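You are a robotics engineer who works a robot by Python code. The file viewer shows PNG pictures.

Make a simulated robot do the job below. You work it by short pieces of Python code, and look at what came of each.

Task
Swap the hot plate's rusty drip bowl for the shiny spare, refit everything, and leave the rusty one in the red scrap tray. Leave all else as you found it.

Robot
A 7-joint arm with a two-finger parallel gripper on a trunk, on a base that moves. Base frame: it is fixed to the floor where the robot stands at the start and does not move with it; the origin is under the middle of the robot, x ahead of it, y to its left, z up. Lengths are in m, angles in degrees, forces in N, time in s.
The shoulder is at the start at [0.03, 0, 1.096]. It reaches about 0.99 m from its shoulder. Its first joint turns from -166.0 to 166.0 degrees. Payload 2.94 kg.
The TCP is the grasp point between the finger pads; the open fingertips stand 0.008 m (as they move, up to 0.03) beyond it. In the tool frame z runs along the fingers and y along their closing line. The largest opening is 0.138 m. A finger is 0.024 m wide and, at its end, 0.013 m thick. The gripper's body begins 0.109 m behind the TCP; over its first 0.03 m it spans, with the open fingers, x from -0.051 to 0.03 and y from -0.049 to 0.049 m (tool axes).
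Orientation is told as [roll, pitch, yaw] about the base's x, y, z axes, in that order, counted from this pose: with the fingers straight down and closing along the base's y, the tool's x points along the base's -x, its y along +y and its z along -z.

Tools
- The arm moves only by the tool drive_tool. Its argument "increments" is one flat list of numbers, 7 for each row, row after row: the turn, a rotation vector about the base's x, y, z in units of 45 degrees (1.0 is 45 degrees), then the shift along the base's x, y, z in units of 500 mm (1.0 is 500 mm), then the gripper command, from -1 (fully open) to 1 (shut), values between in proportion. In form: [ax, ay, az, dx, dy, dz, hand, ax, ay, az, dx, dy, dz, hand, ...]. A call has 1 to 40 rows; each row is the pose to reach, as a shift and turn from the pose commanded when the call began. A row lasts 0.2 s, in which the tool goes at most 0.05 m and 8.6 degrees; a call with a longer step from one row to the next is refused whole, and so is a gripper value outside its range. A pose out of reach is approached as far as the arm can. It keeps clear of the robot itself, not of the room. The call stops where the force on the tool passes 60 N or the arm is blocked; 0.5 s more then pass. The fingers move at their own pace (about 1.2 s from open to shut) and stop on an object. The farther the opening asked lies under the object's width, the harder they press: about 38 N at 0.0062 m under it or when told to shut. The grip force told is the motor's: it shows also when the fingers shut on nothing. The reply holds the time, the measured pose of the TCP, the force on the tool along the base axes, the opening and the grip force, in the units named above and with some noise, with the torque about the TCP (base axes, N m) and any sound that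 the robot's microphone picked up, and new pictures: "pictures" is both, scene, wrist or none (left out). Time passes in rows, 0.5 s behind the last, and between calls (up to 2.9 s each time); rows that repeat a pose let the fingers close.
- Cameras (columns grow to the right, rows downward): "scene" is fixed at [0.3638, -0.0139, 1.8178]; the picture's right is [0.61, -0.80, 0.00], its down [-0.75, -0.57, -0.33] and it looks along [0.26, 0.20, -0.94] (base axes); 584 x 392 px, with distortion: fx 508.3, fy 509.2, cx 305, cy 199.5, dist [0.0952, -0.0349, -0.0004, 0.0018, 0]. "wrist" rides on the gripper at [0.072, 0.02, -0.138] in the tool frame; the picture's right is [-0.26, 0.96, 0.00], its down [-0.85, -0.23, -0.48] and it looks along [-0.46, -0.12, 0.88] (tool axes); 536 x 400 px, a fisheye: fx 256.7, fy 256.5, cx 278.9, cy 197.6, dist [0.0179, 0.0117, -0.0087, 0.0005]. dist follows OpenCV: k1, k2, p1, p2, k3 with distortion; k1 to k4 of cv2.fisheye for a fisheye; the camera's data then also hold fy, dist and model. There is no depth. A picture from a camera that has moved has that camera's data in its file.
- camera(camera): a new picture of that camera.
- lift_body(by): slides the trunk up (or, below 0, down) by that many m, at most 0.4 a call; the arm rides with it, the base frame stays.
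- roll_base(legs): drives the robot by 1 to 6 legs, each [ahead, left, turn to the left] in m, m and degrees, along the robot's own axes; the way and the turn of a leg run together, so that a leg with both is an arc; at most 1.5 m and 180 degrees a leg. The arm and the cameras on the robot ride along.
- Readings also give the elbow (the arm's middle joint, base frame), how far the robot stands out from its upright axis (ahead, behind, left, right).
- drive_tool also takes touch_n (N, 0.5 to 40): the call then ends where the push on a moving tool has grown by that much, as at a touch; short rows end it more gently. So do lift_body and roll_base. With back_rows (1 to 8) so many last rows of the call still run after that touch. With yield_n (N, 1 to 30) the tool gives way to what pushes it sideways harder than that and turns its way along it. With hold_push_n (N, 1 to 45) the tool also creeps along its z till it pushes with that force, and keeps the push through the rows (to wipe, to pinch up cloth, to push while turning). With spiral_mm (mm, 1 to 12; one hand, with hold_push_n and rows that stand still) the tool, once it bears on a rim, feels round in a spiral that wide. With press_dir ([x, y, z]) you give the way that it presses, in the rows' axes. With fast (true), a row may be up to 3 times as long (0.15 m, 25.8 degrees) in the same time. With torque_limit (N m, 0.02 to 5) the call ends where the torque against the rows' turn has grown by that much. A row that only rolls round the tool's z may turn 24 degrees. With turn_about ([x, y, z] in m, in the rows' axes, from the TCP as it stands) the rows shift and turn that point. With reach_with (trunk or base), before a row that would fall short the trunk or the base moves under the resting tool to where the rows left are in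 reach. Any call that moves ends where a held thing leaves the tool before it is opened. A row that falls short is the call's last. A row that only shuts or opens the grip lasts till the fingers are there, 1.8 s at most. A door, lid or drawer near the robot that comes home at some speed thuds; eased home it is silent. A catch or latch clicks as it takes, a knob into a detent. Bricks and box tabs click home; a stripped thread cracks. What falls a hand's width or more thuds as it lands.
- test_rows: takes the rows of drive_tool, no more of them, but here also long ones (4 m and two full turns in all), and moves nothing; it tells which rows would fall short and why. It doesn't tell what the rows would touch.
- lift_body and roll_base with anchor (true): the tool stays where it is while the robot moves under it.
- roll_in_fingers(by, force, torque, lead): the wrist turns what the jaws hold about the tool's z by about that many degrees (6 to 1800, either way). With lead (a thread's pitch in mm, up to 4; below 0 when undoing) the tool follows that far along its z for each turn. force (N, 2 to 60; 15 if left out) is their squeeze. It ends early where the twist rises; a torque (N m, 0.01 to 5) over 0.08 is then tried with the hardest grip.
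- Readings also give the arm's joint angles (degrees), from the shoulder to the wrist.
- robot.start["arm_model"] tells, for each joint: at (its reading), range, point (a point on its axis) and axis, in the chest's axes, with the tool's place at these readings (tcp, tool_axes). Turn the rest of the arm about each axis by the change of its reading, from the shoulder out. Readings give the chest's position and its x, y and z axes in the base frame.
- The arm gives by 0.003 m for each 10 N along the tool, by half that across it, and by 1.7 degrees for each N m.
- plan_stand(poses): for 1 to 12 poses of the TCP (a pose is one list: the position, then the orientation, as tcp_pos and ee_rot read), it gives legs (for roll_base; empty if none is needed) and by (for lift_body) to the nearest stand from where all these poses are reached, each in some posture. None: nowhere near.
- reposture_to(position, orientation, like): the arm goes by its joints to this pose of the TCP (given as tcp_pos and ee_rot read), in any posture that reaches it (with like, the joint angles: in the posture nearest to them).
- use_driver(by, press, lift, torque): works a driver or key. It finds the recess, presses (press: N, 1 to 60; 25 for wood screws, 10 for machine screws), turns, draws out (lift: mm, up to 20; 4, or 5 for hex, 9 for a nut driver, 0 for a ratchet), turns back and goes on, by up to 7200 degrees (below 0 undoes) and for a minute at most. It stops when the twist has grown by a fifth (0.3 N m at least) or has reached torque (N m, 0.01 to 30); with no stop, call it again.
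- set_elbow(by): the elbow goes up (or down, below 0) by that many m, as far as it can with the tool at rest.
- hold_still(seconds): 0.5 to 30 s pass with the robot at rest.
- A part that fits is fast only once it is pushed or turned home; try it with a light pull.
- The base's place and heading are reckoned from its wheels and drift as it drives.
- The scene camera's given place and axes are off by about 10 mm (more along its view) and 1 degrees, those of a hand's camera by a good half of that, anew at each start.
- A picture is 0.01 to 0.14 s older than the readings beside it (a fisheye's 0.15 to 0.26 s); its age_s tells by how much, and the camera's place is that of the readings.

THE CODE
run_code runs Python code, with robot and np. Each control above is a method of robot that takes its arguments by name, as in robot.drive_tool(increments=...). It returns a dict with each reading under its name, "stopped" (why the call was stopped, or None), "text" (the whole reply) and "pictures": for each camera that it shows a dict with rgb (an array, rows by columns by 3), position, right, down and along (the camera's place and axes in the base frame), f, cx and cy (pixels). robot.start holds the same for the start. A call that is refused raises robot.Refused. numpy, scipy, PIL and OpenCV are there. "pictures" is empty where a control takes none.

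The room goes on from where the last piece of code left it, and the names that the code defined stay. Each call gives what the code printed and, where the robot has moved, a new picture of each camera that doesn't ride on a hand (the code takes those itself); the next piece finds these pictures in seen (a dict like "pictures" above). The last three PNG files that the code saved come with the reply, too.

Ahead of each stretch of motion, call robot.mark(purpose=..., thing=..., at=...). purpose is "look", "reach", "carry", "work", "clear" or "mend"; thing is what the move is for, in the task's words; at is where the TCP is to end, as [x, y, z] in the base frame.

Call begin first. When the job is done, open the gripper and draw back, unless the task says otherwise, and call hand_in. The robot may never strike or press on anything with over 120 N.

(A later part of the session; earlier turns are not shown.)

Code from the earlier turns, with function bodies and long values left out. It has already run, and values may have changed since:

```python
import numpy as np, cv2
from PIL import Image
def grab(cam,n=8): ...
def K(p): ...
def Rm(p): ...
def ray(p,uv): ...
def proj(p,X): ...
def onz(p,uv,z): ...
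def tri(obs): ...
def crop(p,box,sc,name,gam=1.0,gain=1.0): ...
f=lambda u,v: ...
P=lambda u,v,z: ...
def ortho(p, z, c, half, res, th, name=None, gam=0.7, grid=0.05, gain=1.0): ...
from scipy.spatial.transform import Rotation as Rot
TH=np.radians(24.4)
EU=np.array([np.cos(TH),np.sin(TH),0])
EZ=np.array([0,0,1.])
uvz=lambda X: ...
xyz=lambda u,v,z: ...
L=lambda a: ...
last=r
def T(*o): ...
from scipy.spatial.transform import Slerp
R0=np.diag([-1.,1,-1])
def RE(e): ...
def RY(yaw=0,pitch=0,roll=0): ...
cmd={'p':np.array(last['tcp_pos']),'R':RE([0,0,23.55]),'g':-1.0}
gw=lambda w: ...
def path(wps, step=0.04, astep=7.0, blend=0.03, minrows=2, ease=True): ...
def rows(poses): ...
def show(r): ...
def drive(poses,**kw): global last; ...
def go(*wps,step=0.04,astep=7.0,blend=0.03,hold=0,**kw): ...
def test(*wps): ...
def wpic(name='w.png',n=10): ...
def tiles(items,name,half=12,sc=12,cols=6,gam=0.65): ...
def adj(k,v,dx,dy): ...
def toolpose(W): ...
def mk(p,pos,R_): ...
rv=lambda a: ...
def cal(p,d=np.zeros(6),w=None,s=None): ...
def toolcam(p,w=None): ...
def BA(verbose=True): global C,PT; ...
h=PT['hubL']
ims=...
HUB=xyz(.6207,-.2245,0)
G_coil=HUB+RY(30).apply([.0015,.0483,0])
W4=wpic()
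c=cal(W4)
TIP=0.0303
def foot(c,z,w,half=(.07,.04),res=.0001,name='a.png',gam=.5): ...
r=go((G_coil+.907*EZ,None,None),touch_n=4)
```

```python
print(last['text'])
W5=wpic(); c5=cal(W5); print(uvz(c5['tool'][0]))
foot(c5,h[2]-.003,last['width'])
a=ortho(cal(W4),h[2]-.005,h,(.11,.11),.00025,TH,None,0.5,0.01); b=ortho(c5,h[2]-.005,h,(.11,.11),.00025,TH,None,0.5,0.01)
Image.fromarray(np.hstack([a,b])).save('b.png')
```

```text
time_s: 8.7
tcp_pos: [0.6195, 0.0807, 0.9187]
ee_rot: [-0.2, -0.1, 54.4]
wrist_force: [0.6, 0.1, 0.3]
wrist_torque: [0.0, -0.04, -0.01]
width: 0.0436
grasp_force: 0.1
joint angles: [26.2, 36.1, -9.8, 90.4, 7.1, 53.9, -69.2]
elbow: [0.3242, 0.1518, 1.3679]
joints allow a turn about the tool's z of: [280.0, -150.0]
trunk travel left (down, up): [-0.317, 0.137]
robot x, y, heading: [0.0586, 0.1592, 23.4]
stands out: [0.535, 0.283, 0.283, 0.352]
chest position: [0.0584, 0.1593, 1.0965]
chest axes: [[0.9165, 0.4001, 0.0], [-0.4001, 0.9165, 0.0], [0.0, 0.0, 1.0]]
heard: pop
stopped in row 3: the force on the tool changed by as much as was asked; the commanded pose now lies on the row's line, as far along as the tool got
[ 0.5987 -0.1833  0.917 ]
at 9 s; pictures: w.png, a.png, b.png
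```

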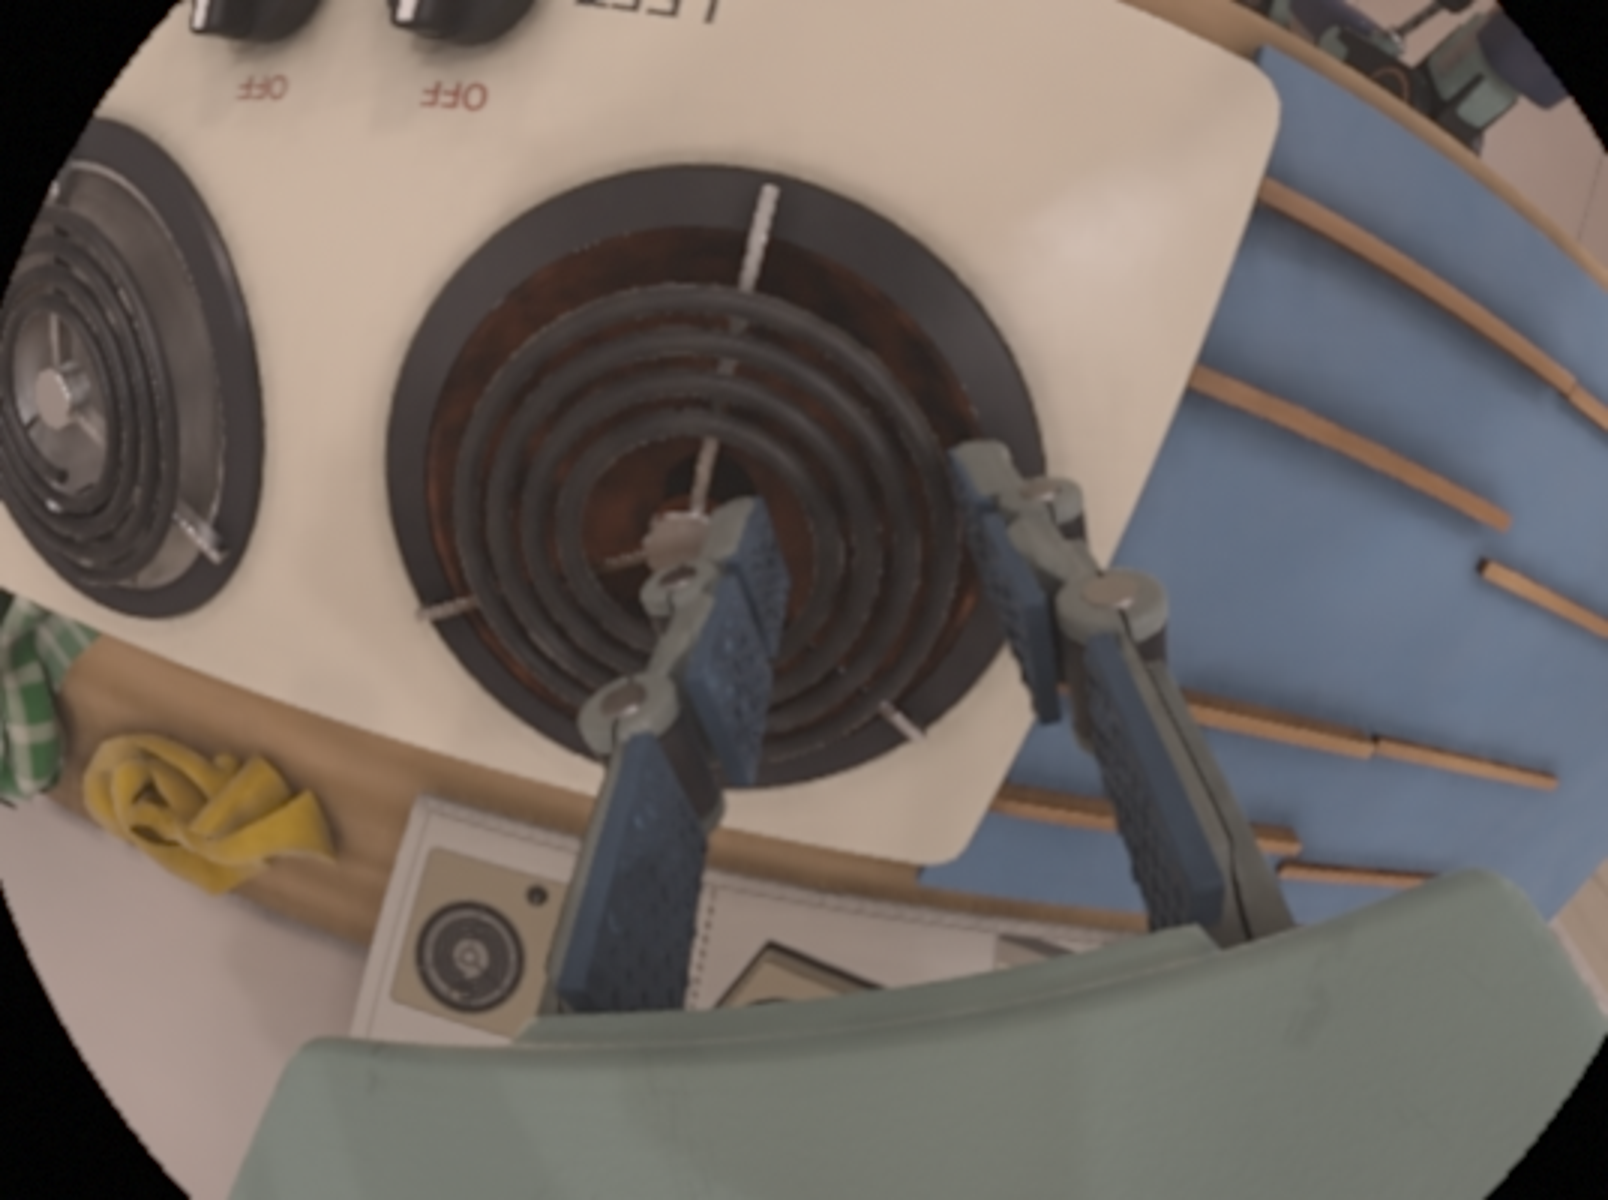

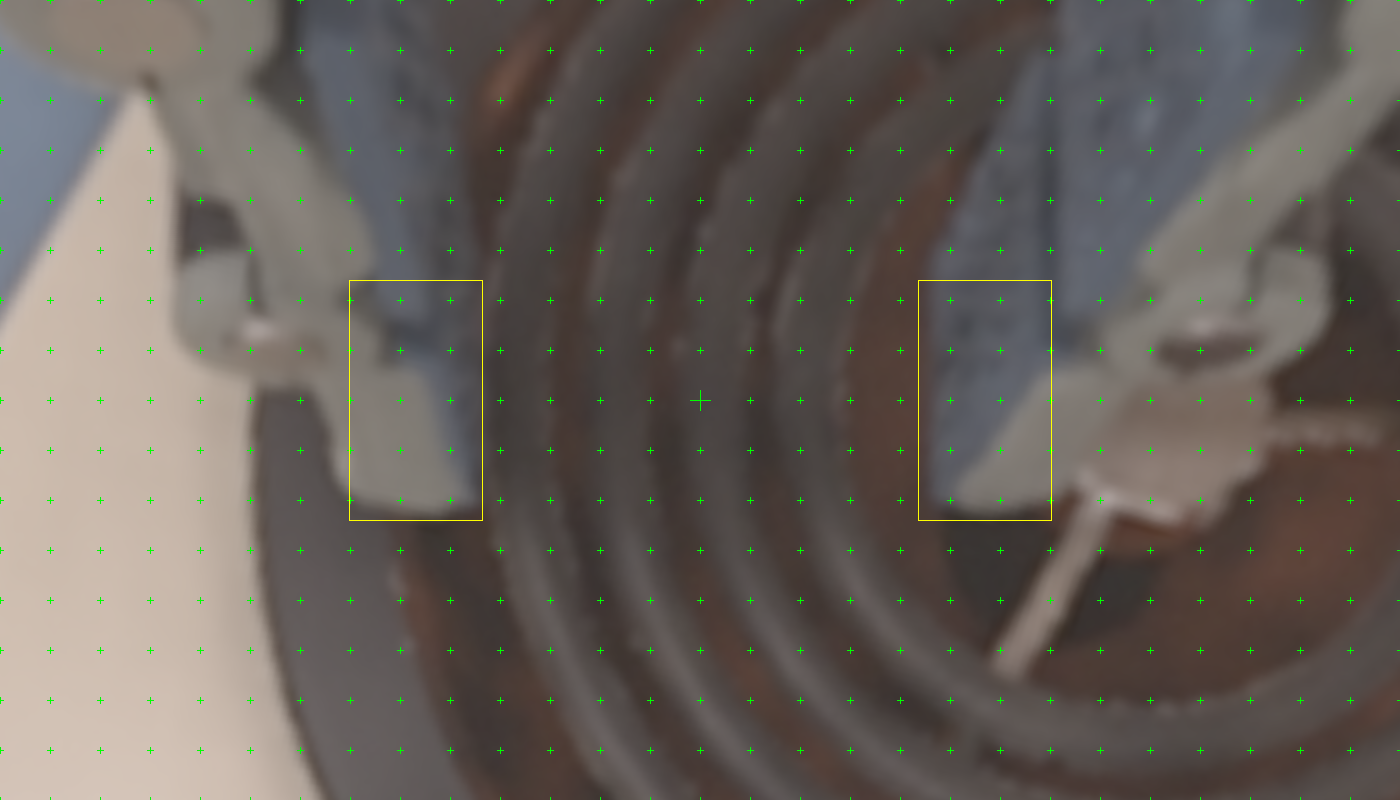

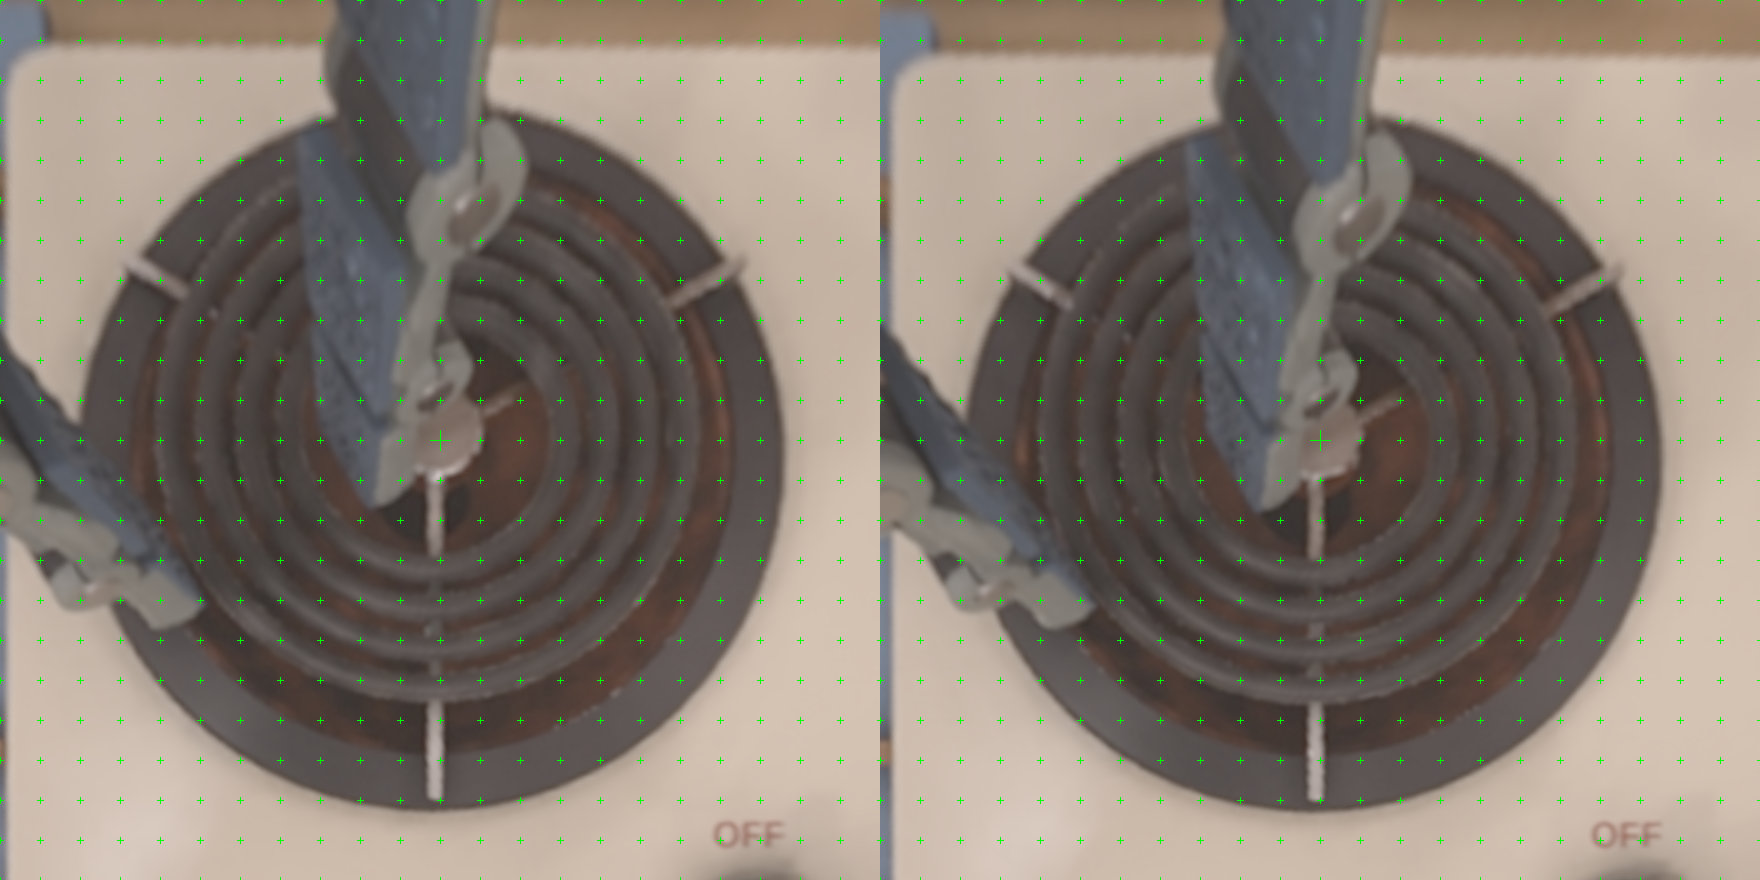

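```python
def drive(poses,**kw):
    global last
    r=robot.drive_tool(increments=rows(poses),**kw); last=r; show(r)
    if r['stopped']:
        m=np.array(r['tcp_pos']); pts=[(cmd['p'],cmd['R'],cmd['g'])]+list(poses); best=None
        for a,b in zip(pts[:-1],pts[1:]):
            d=b[0]-a[0]; t=np.clip((m-a[0])@d/max(d@d,1e-12),0,1); q=a[0]+t*d; e=np.linalg.norm(q-m)
            if best is None or e<best[0]: best=(e,q,Slerp([0,1],Rot.concatenate([a[1],b[1]]))(t),b[2])
        cmd['p'],cmd['R'],cmd['g']=best[1:]
    else: cmd['p'],cmd['R'],cmd['g']=poses[-1]
    return r
cmd['p']=G_coil+.9185*EZ
YC=RY(30).apply([0,1,0])
go((G_coil+.0036*YC+.9185*EZ,None,gw(0.048)))
W5=wpic(None); foot(cal(W5),h[2]-.003,last['width']); print(uvz(cal(W5)['tool'][0]))
r=go((G_coil+.0036*YC+.907*EZ,None,None),step=0.002,touch_n=2.5)
W6=wpic(); foot(cal(W6),h[2]-.003,last['width'],name='b.png'); print(uvz(cal(W6)['tool'][0]))
```

```text
t 10.1 uvz [ 0.5955 -0.1787  0.9183] rot [-0.2 -0.1 30. ] F [-0.6  0.7  0.4] T [0.02 0.01 0.  ] w 0.0474 gf 0.1 stop None
   > joints allow a turn about the tool's z of: [280.0, -150.0]
   > heard: snap
[ 0.5967 -0.1782  0.9182]
t 11.3 uvz [ 0.5955 -0.1788  0.9182] rot [-0.2 -0.1 30. ] F [ 0.1 -0.   1.2] T [-0.   -0.01 -0.02] w 0.0474 gf 0.2 stop stopped in row 4: the force on the tool changed by as much as was asked; the commanded pose now lies on the row's line, as far along as the tool got
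   > joints allow a turn about the tool's z of: [280.0, -150.0]
   > stopped in row 4: the force on the tool changed by as much as was asked; the commanded pose now lies on the row's line, as far along as the tool got
[ 0.5968 -0.1783  0.918 ]
at 11 s; pictures: scene, a.png, w.png, b.png
```

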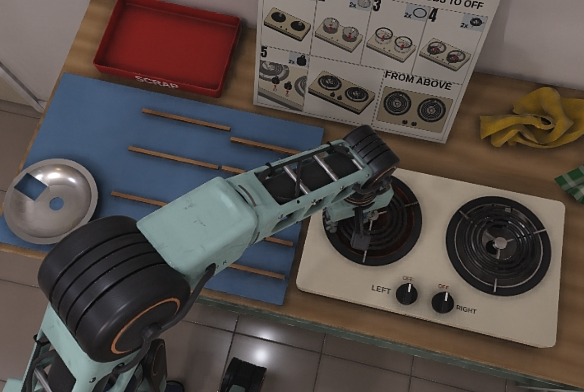

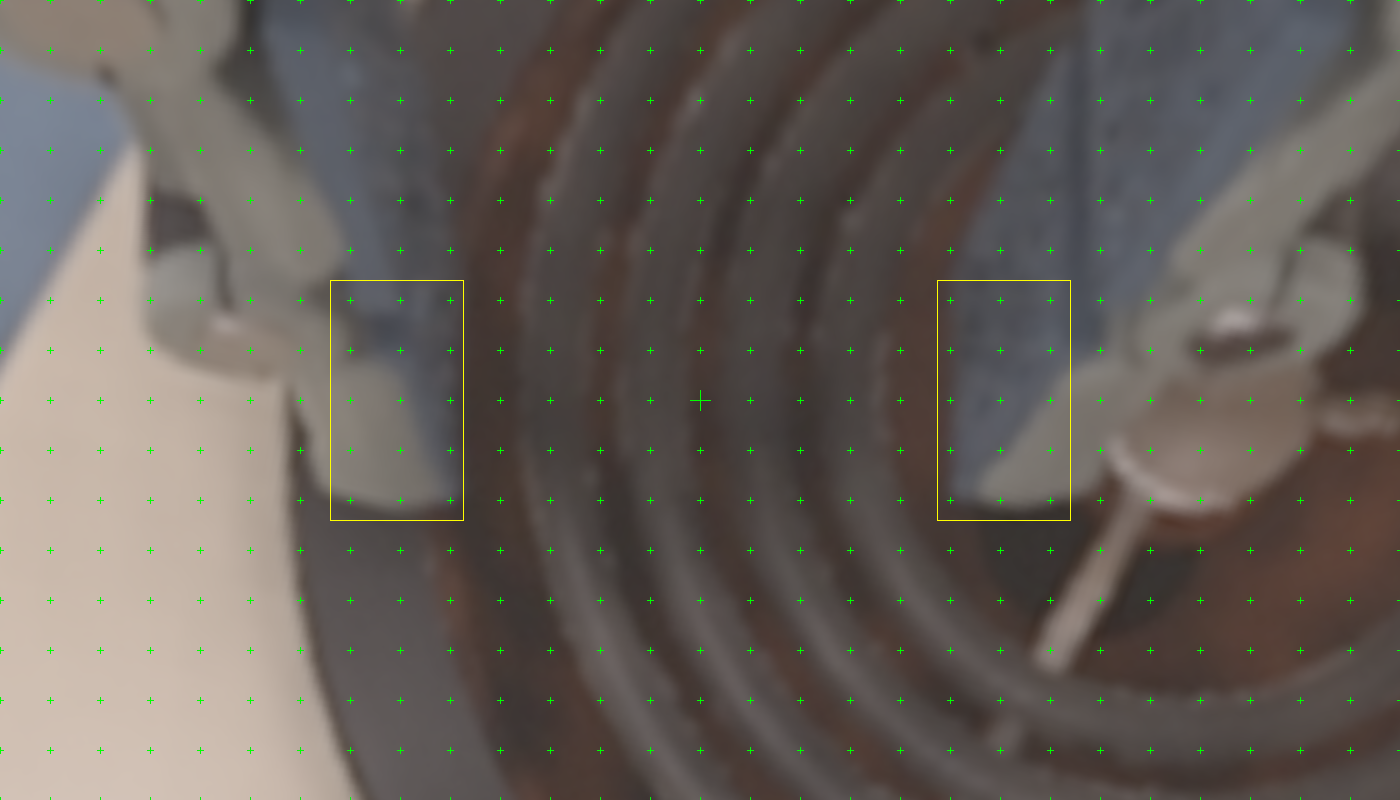

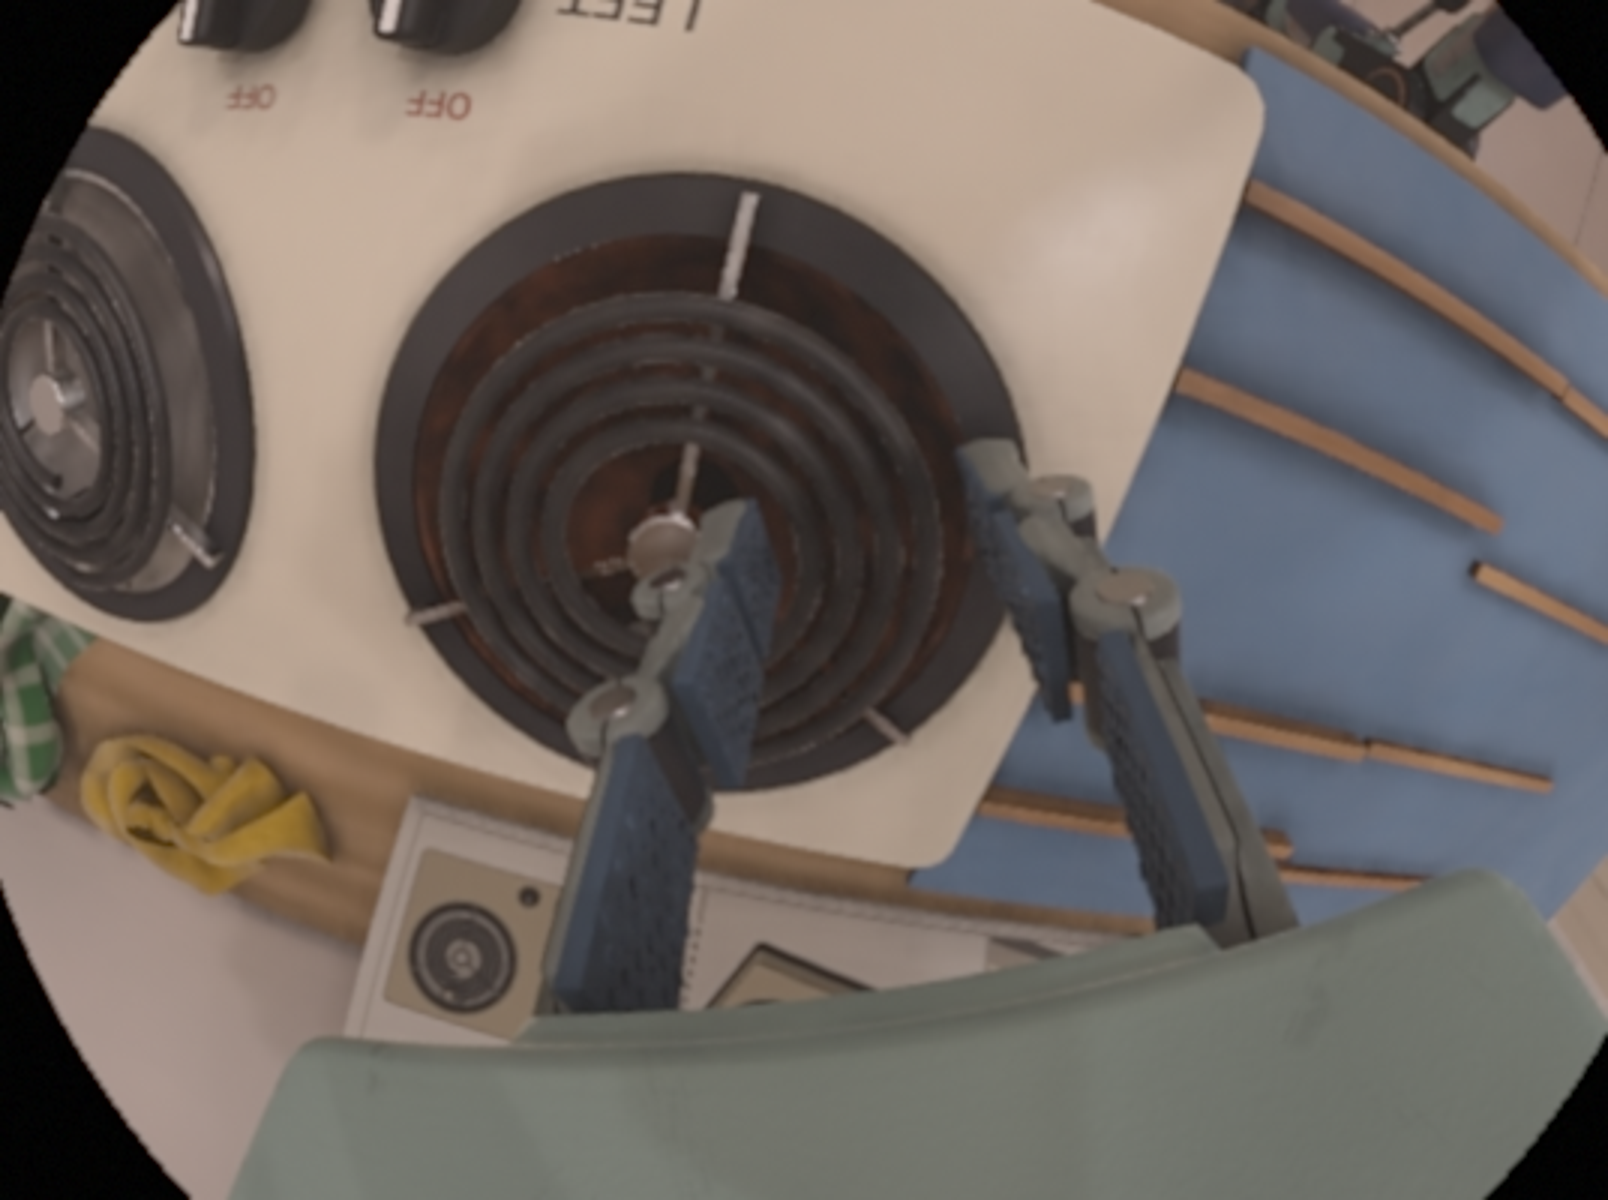

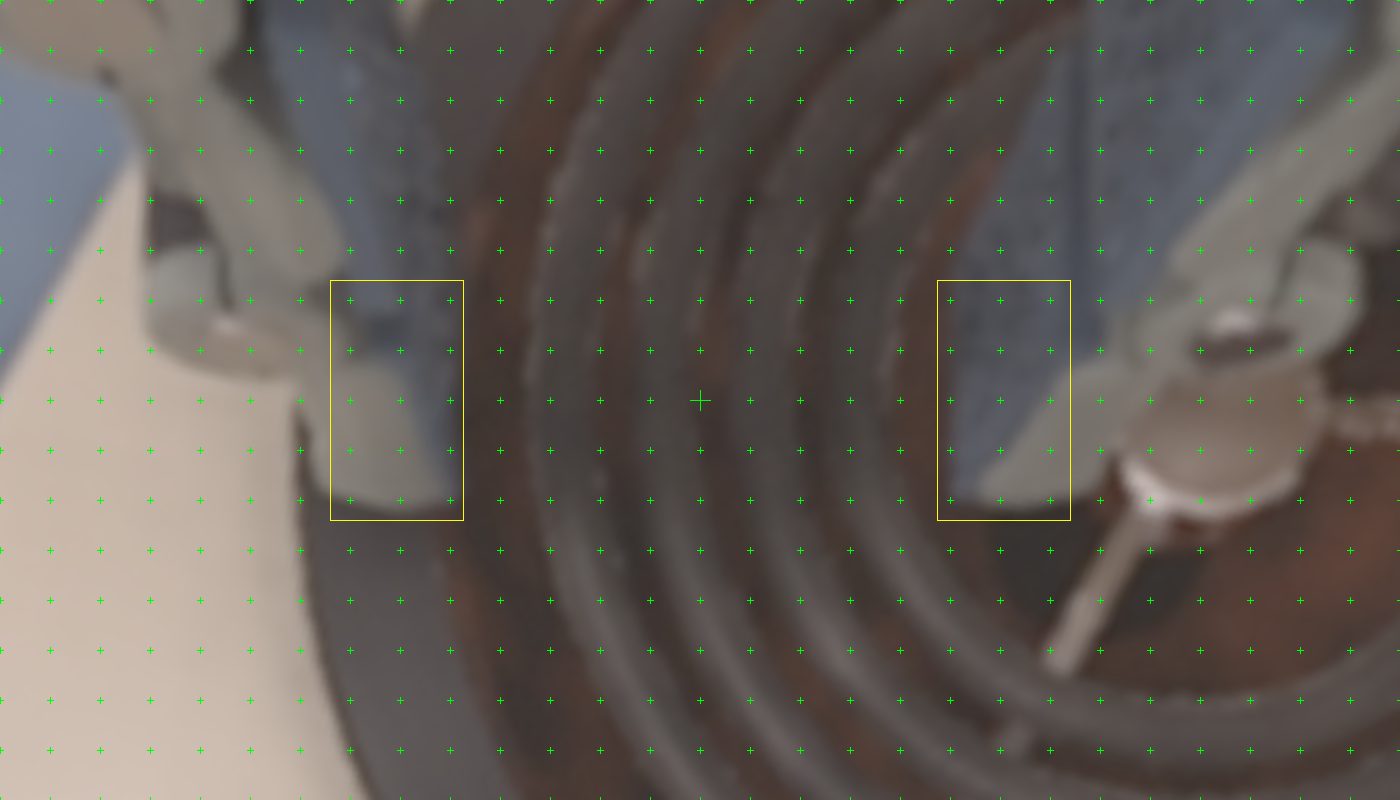

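```python
robot.mark(purpose='mend',thing="hot plate's left coil",at=L(cmd['p']))
r=drive([(cmd['p'],cmd['R'],cmd['g'])]*4,hold_push_n=5)
def wr(r):
    Rt=RE(r['ee_rot']).as_matrix()@R0; F=Rt.T@r['wrist_force']; T_=Rt.T@r['wrist_torque']
    Tt=T_-np.cross([0,0,TIP],F)
    print('tool F',F.round(2),'T',T_.round(3),'contact x,y',round(-Tt[1]/F[2],4),round(Tt[0]/F[2],4))
wr(r)
W7=wpic(None); foot(cal(W7),h[2]-.003,last['width'],name='b.png'); print(uvz(cal(W7)['tool'][0]))
```

```text
t 12.3 uvz [ 0.5966 -0.1798  0.9177] rot [-0.4 -0.1 29.9] F [0.5 0.4 4.3] T [-0.13 -0.04 -0.02] w 0.0474 gf 0.3 stop None
   > mean force: [-0.57, -0.01, 3.84]
   > joints allow a turn about the tool's z of: [280.0, -150.0]
tool F [-0.67  0.08 -4.3 ] T [0.131 0.029 0.02 ] contact x,y 0.0114 -0.0311
[ 0.5981 -0.1796  0.9182]
at 12 s; pictures: scene, b.png
```

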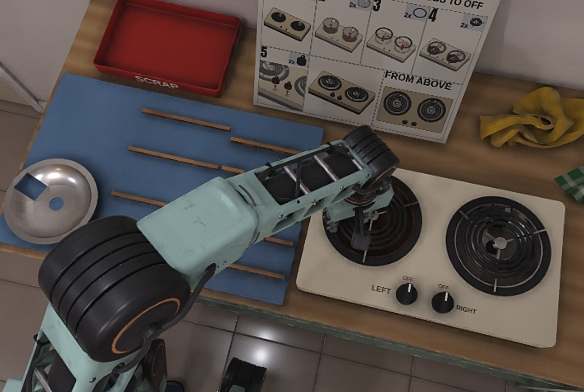

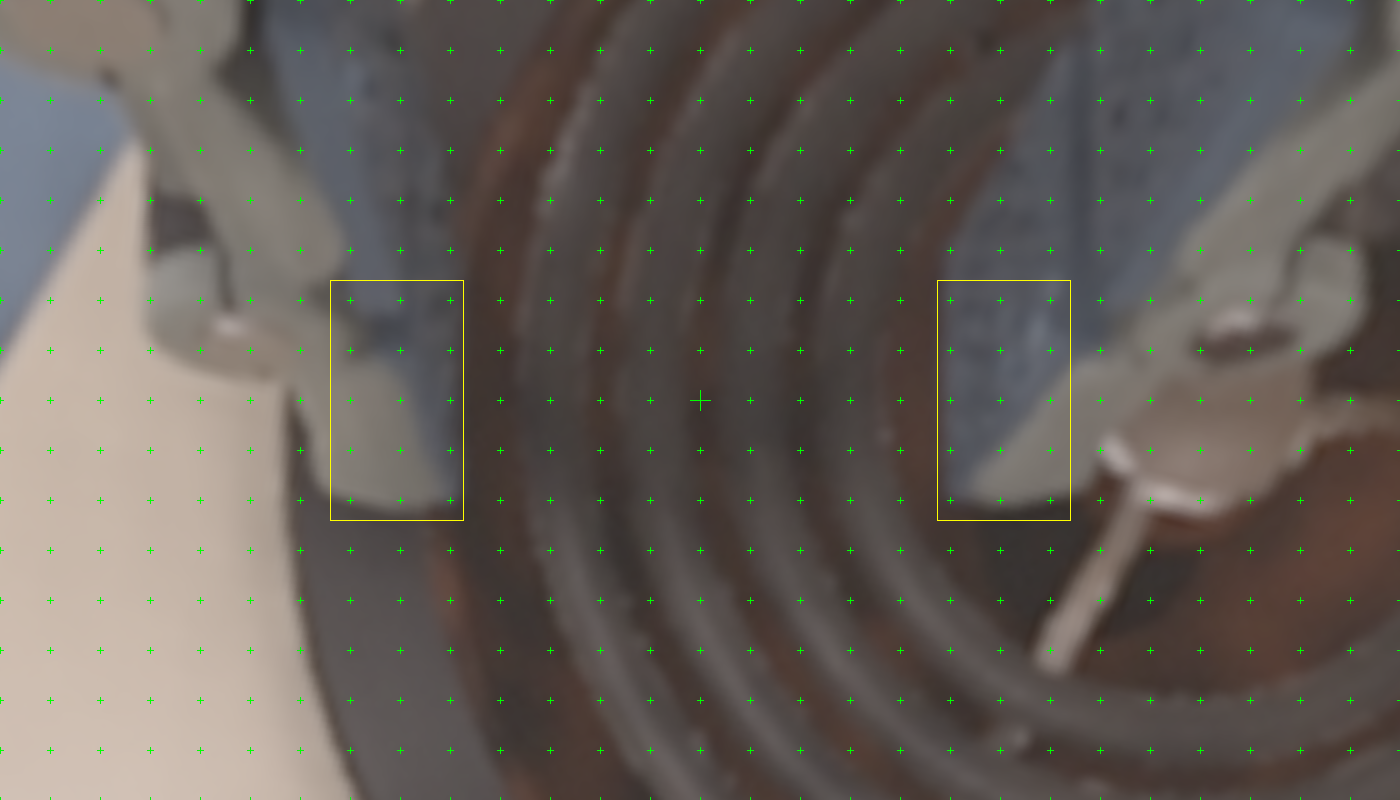

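```python
cmd['p']=G_coil+.0036*YC+.9168*EZ
Y60=RY(60).apply([0,1,0])
G2=HUB+0.0005*Y60
robot.mark(purpose='reach',thing="hot plate's left coil",at=L(G2+.889*EZ))
go((cmd['p']+.010*EZ,None,None),(0.5*(G2+G_coil)+.927*EZ,RY(45),-1.0),(G2+.922*EZ,RY(60),-1.0),(G2+.902*EZ,None,None),step=0.012,astep=6,blend=0.01)
W8=wpic(); c=cal(W8); print(uvz(c['tool'][0]))
foot(c,h[2]-.003,last['width'],half=(.095,.05),res=.00011)
```

```text
t 14.8 uvz [ 0.6204 -0.2245  0.8996] rot [-0.1  0.  59.9] F [ 1.2 -0.3  0.3] T [0.03 0.04 0.03] w 0.1377 gf 0.0 stop None
   > joints allow a turn about the tool's z of: [300.0, -110.0]
[ 0.6215 -0.2243  0.899 ]
at 15 s; pictures: scene, w.png, a.png
```

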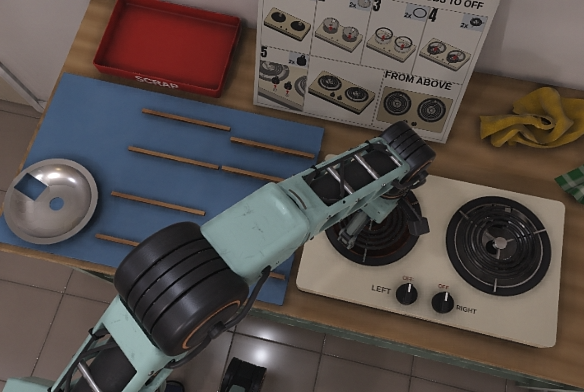

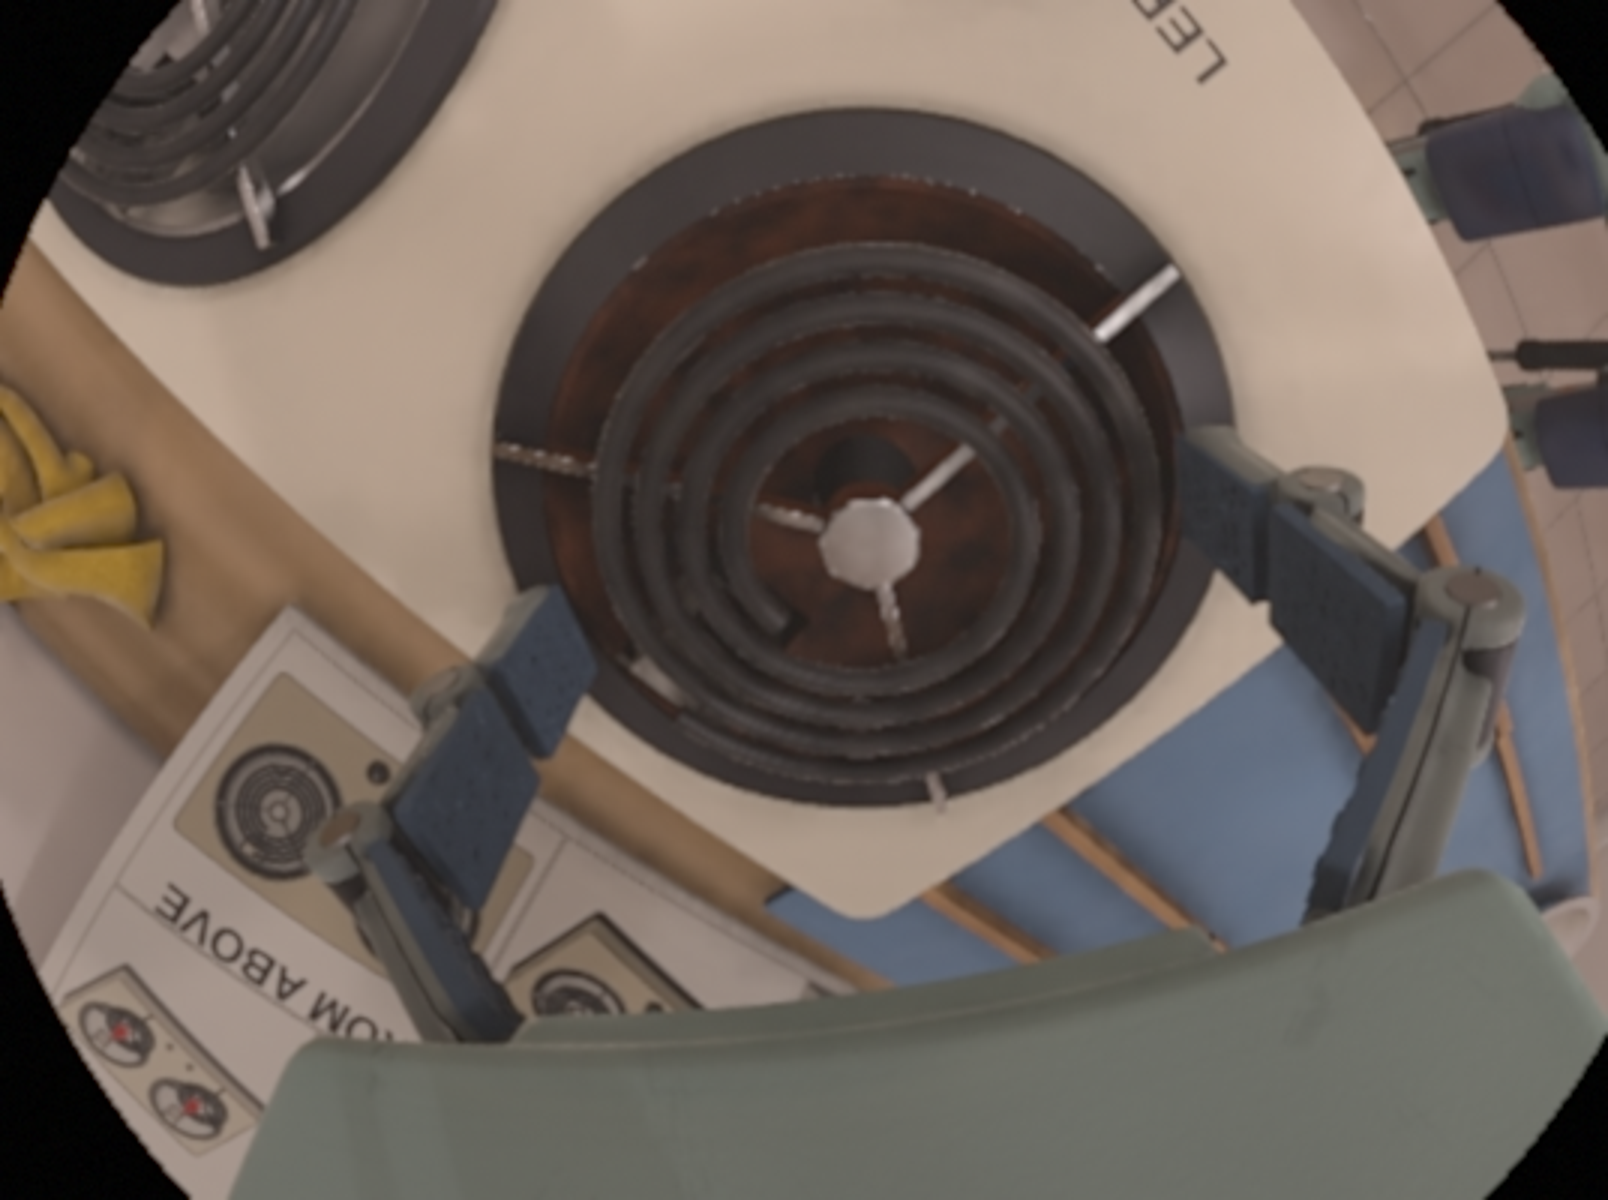

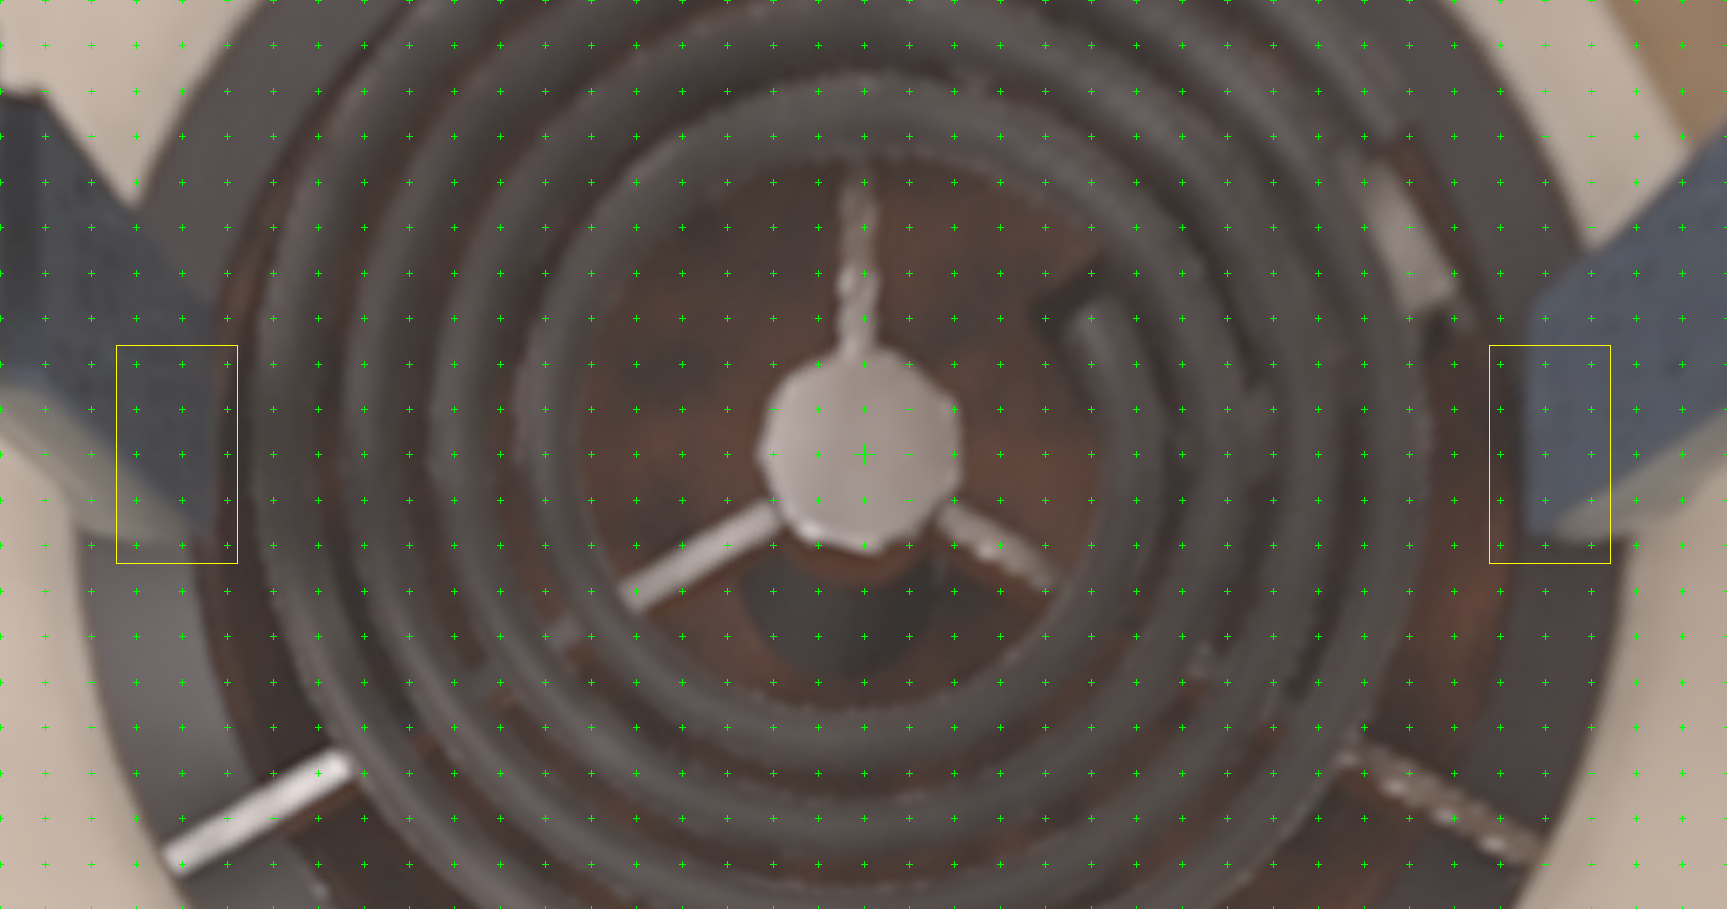

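```python
cmd['p']=G2+.8995*EZ
r=go((G2+.0008*Y60+.8985*EZ,None,None),(G2+.0008*Y60+.8875*EZ,None,None),step=0.002,blend=0.001,touch_n=2.5)
TIP=0.008; wr(r)
W9=wpic(None); c=cal(W9); print(uvz(c['tool'][0]))
foot(c,h[2]-.003,last['width'],half=(.095,.05),res=.00011)
```

```text
t 16.7 uvz [ 0.6194 -0.2247  0.8882] rot [-0.1  0.  59.9] F [0.5 0.6 0.9] T [-0.01  0.    0.02] w 0.1377 gf 0.1 stop None
   > joints allow a turn about the tool's z of: [300.0, -110.0]
tool F [-0.82 -0.12 -0.9 ] T [ 0.001  0.01  -0.02 ] contact x,y 0.0183 -0.0
[ 0.6206 -0.2251  0.8884]
at 17 s; pictures: scene, a.png
```

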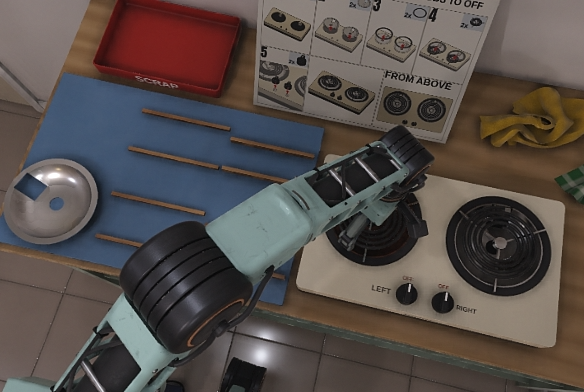

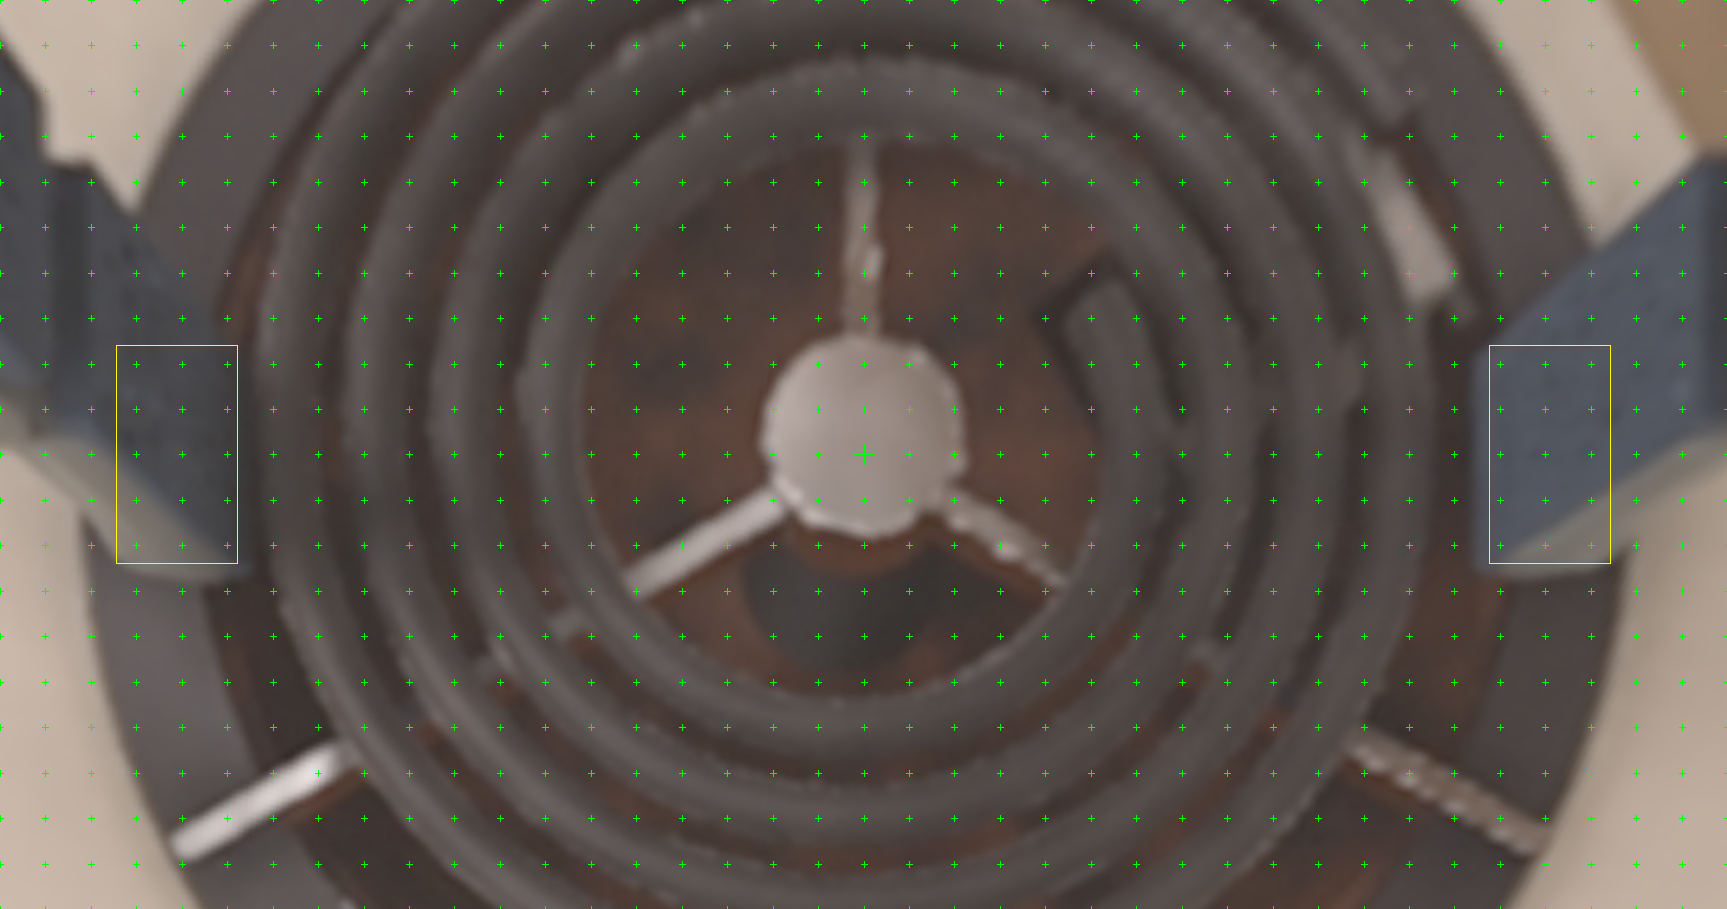

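```python
r=drive([(cmd['p'],cmd['R'],gw(0.115))]*3); wr(r)
W10=wpic(None); c=cal(W10); print(uvz(c['tool'][0]))
foot(c,h[2]-.003,last['width'],half=(.095,.05),res=.00011)
```

```text
t 17.9 uvz [ 0.6194 -0.2247  0.8886] rot [-0.1  0.  59.9] F [-3.8  1.4  0. ] T [-0.99 -1.84  0.11] w 0.136 gf 38.2 stop None
   > mean force: [0.17, -0.15, 0.69]
   > joints allow a turn about the tool's z of: [300.0, -110.0]
tool F [ 0.7   3.95 -0.01] T [ 2.084 -0.067 -0.11 ] contact x,y -10.5929 -306.7858
[ 0.6206 -0.2251  0.8888]
at 18 s; pictures: scene, a.png
```

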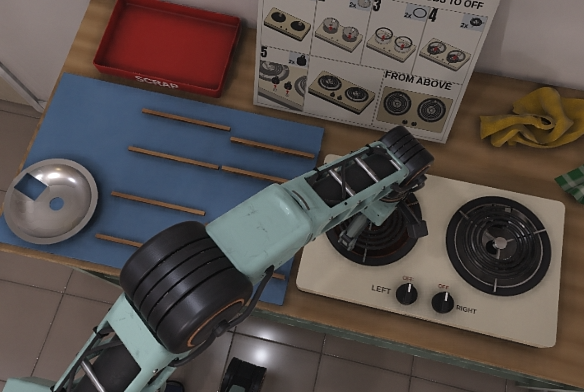

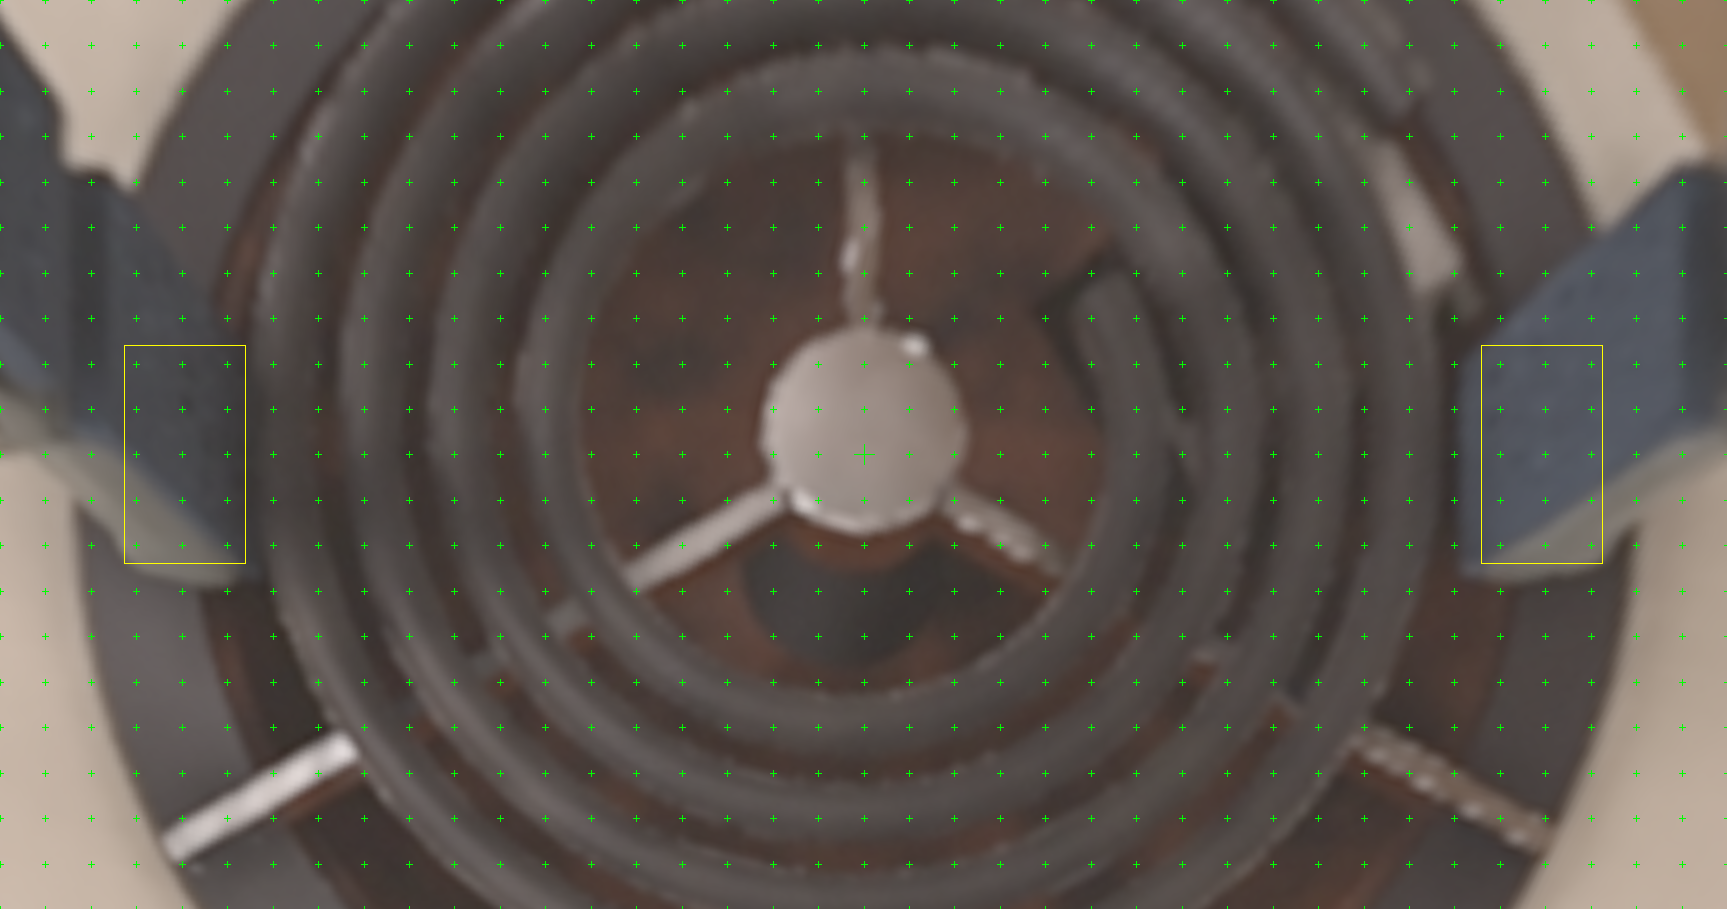

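```python
COIL_HOME=cmd['p'].copy(); print(uvz(COIL_HOME))
robot.mark(purpose='work',thing="hot plate's left coil (unplug)",at=L(COIL_HOME-.03*EU))
r=go((COIL_HOME-.03*EU+.0005*EZ,None,None),step=0.004,touch_n=25); wr(r)
W11=wpic(); c=cal(W11); print(uvz(c['tool'][0]))
ortho(c,.868,h,(.12,.12),.0002,TH,'a.png',0.5,0.01);
```

```text
[ 0.6196 -0.2238  0.8875]
t 20.3 uvz [ 0.5905 -0.225   0.8898] rot [-0.2 -0.  59.9] F [-0.8  0.4 -0.6] T [-0.    0.01  0.03] w 0.136 gf 38.0 stop None
   > joints allow a turn about the tool's z of: [310.0, -110.0]
   > heard: pop
tool F [0.09 0.9  0.6 ] T [-0.009  0.011 -0.03 ] contact x,y -0.017 -0.003
[ 0.5922 -0.223   0.889 ]
at 20 s; pictures: scene, w.png, a.png
```

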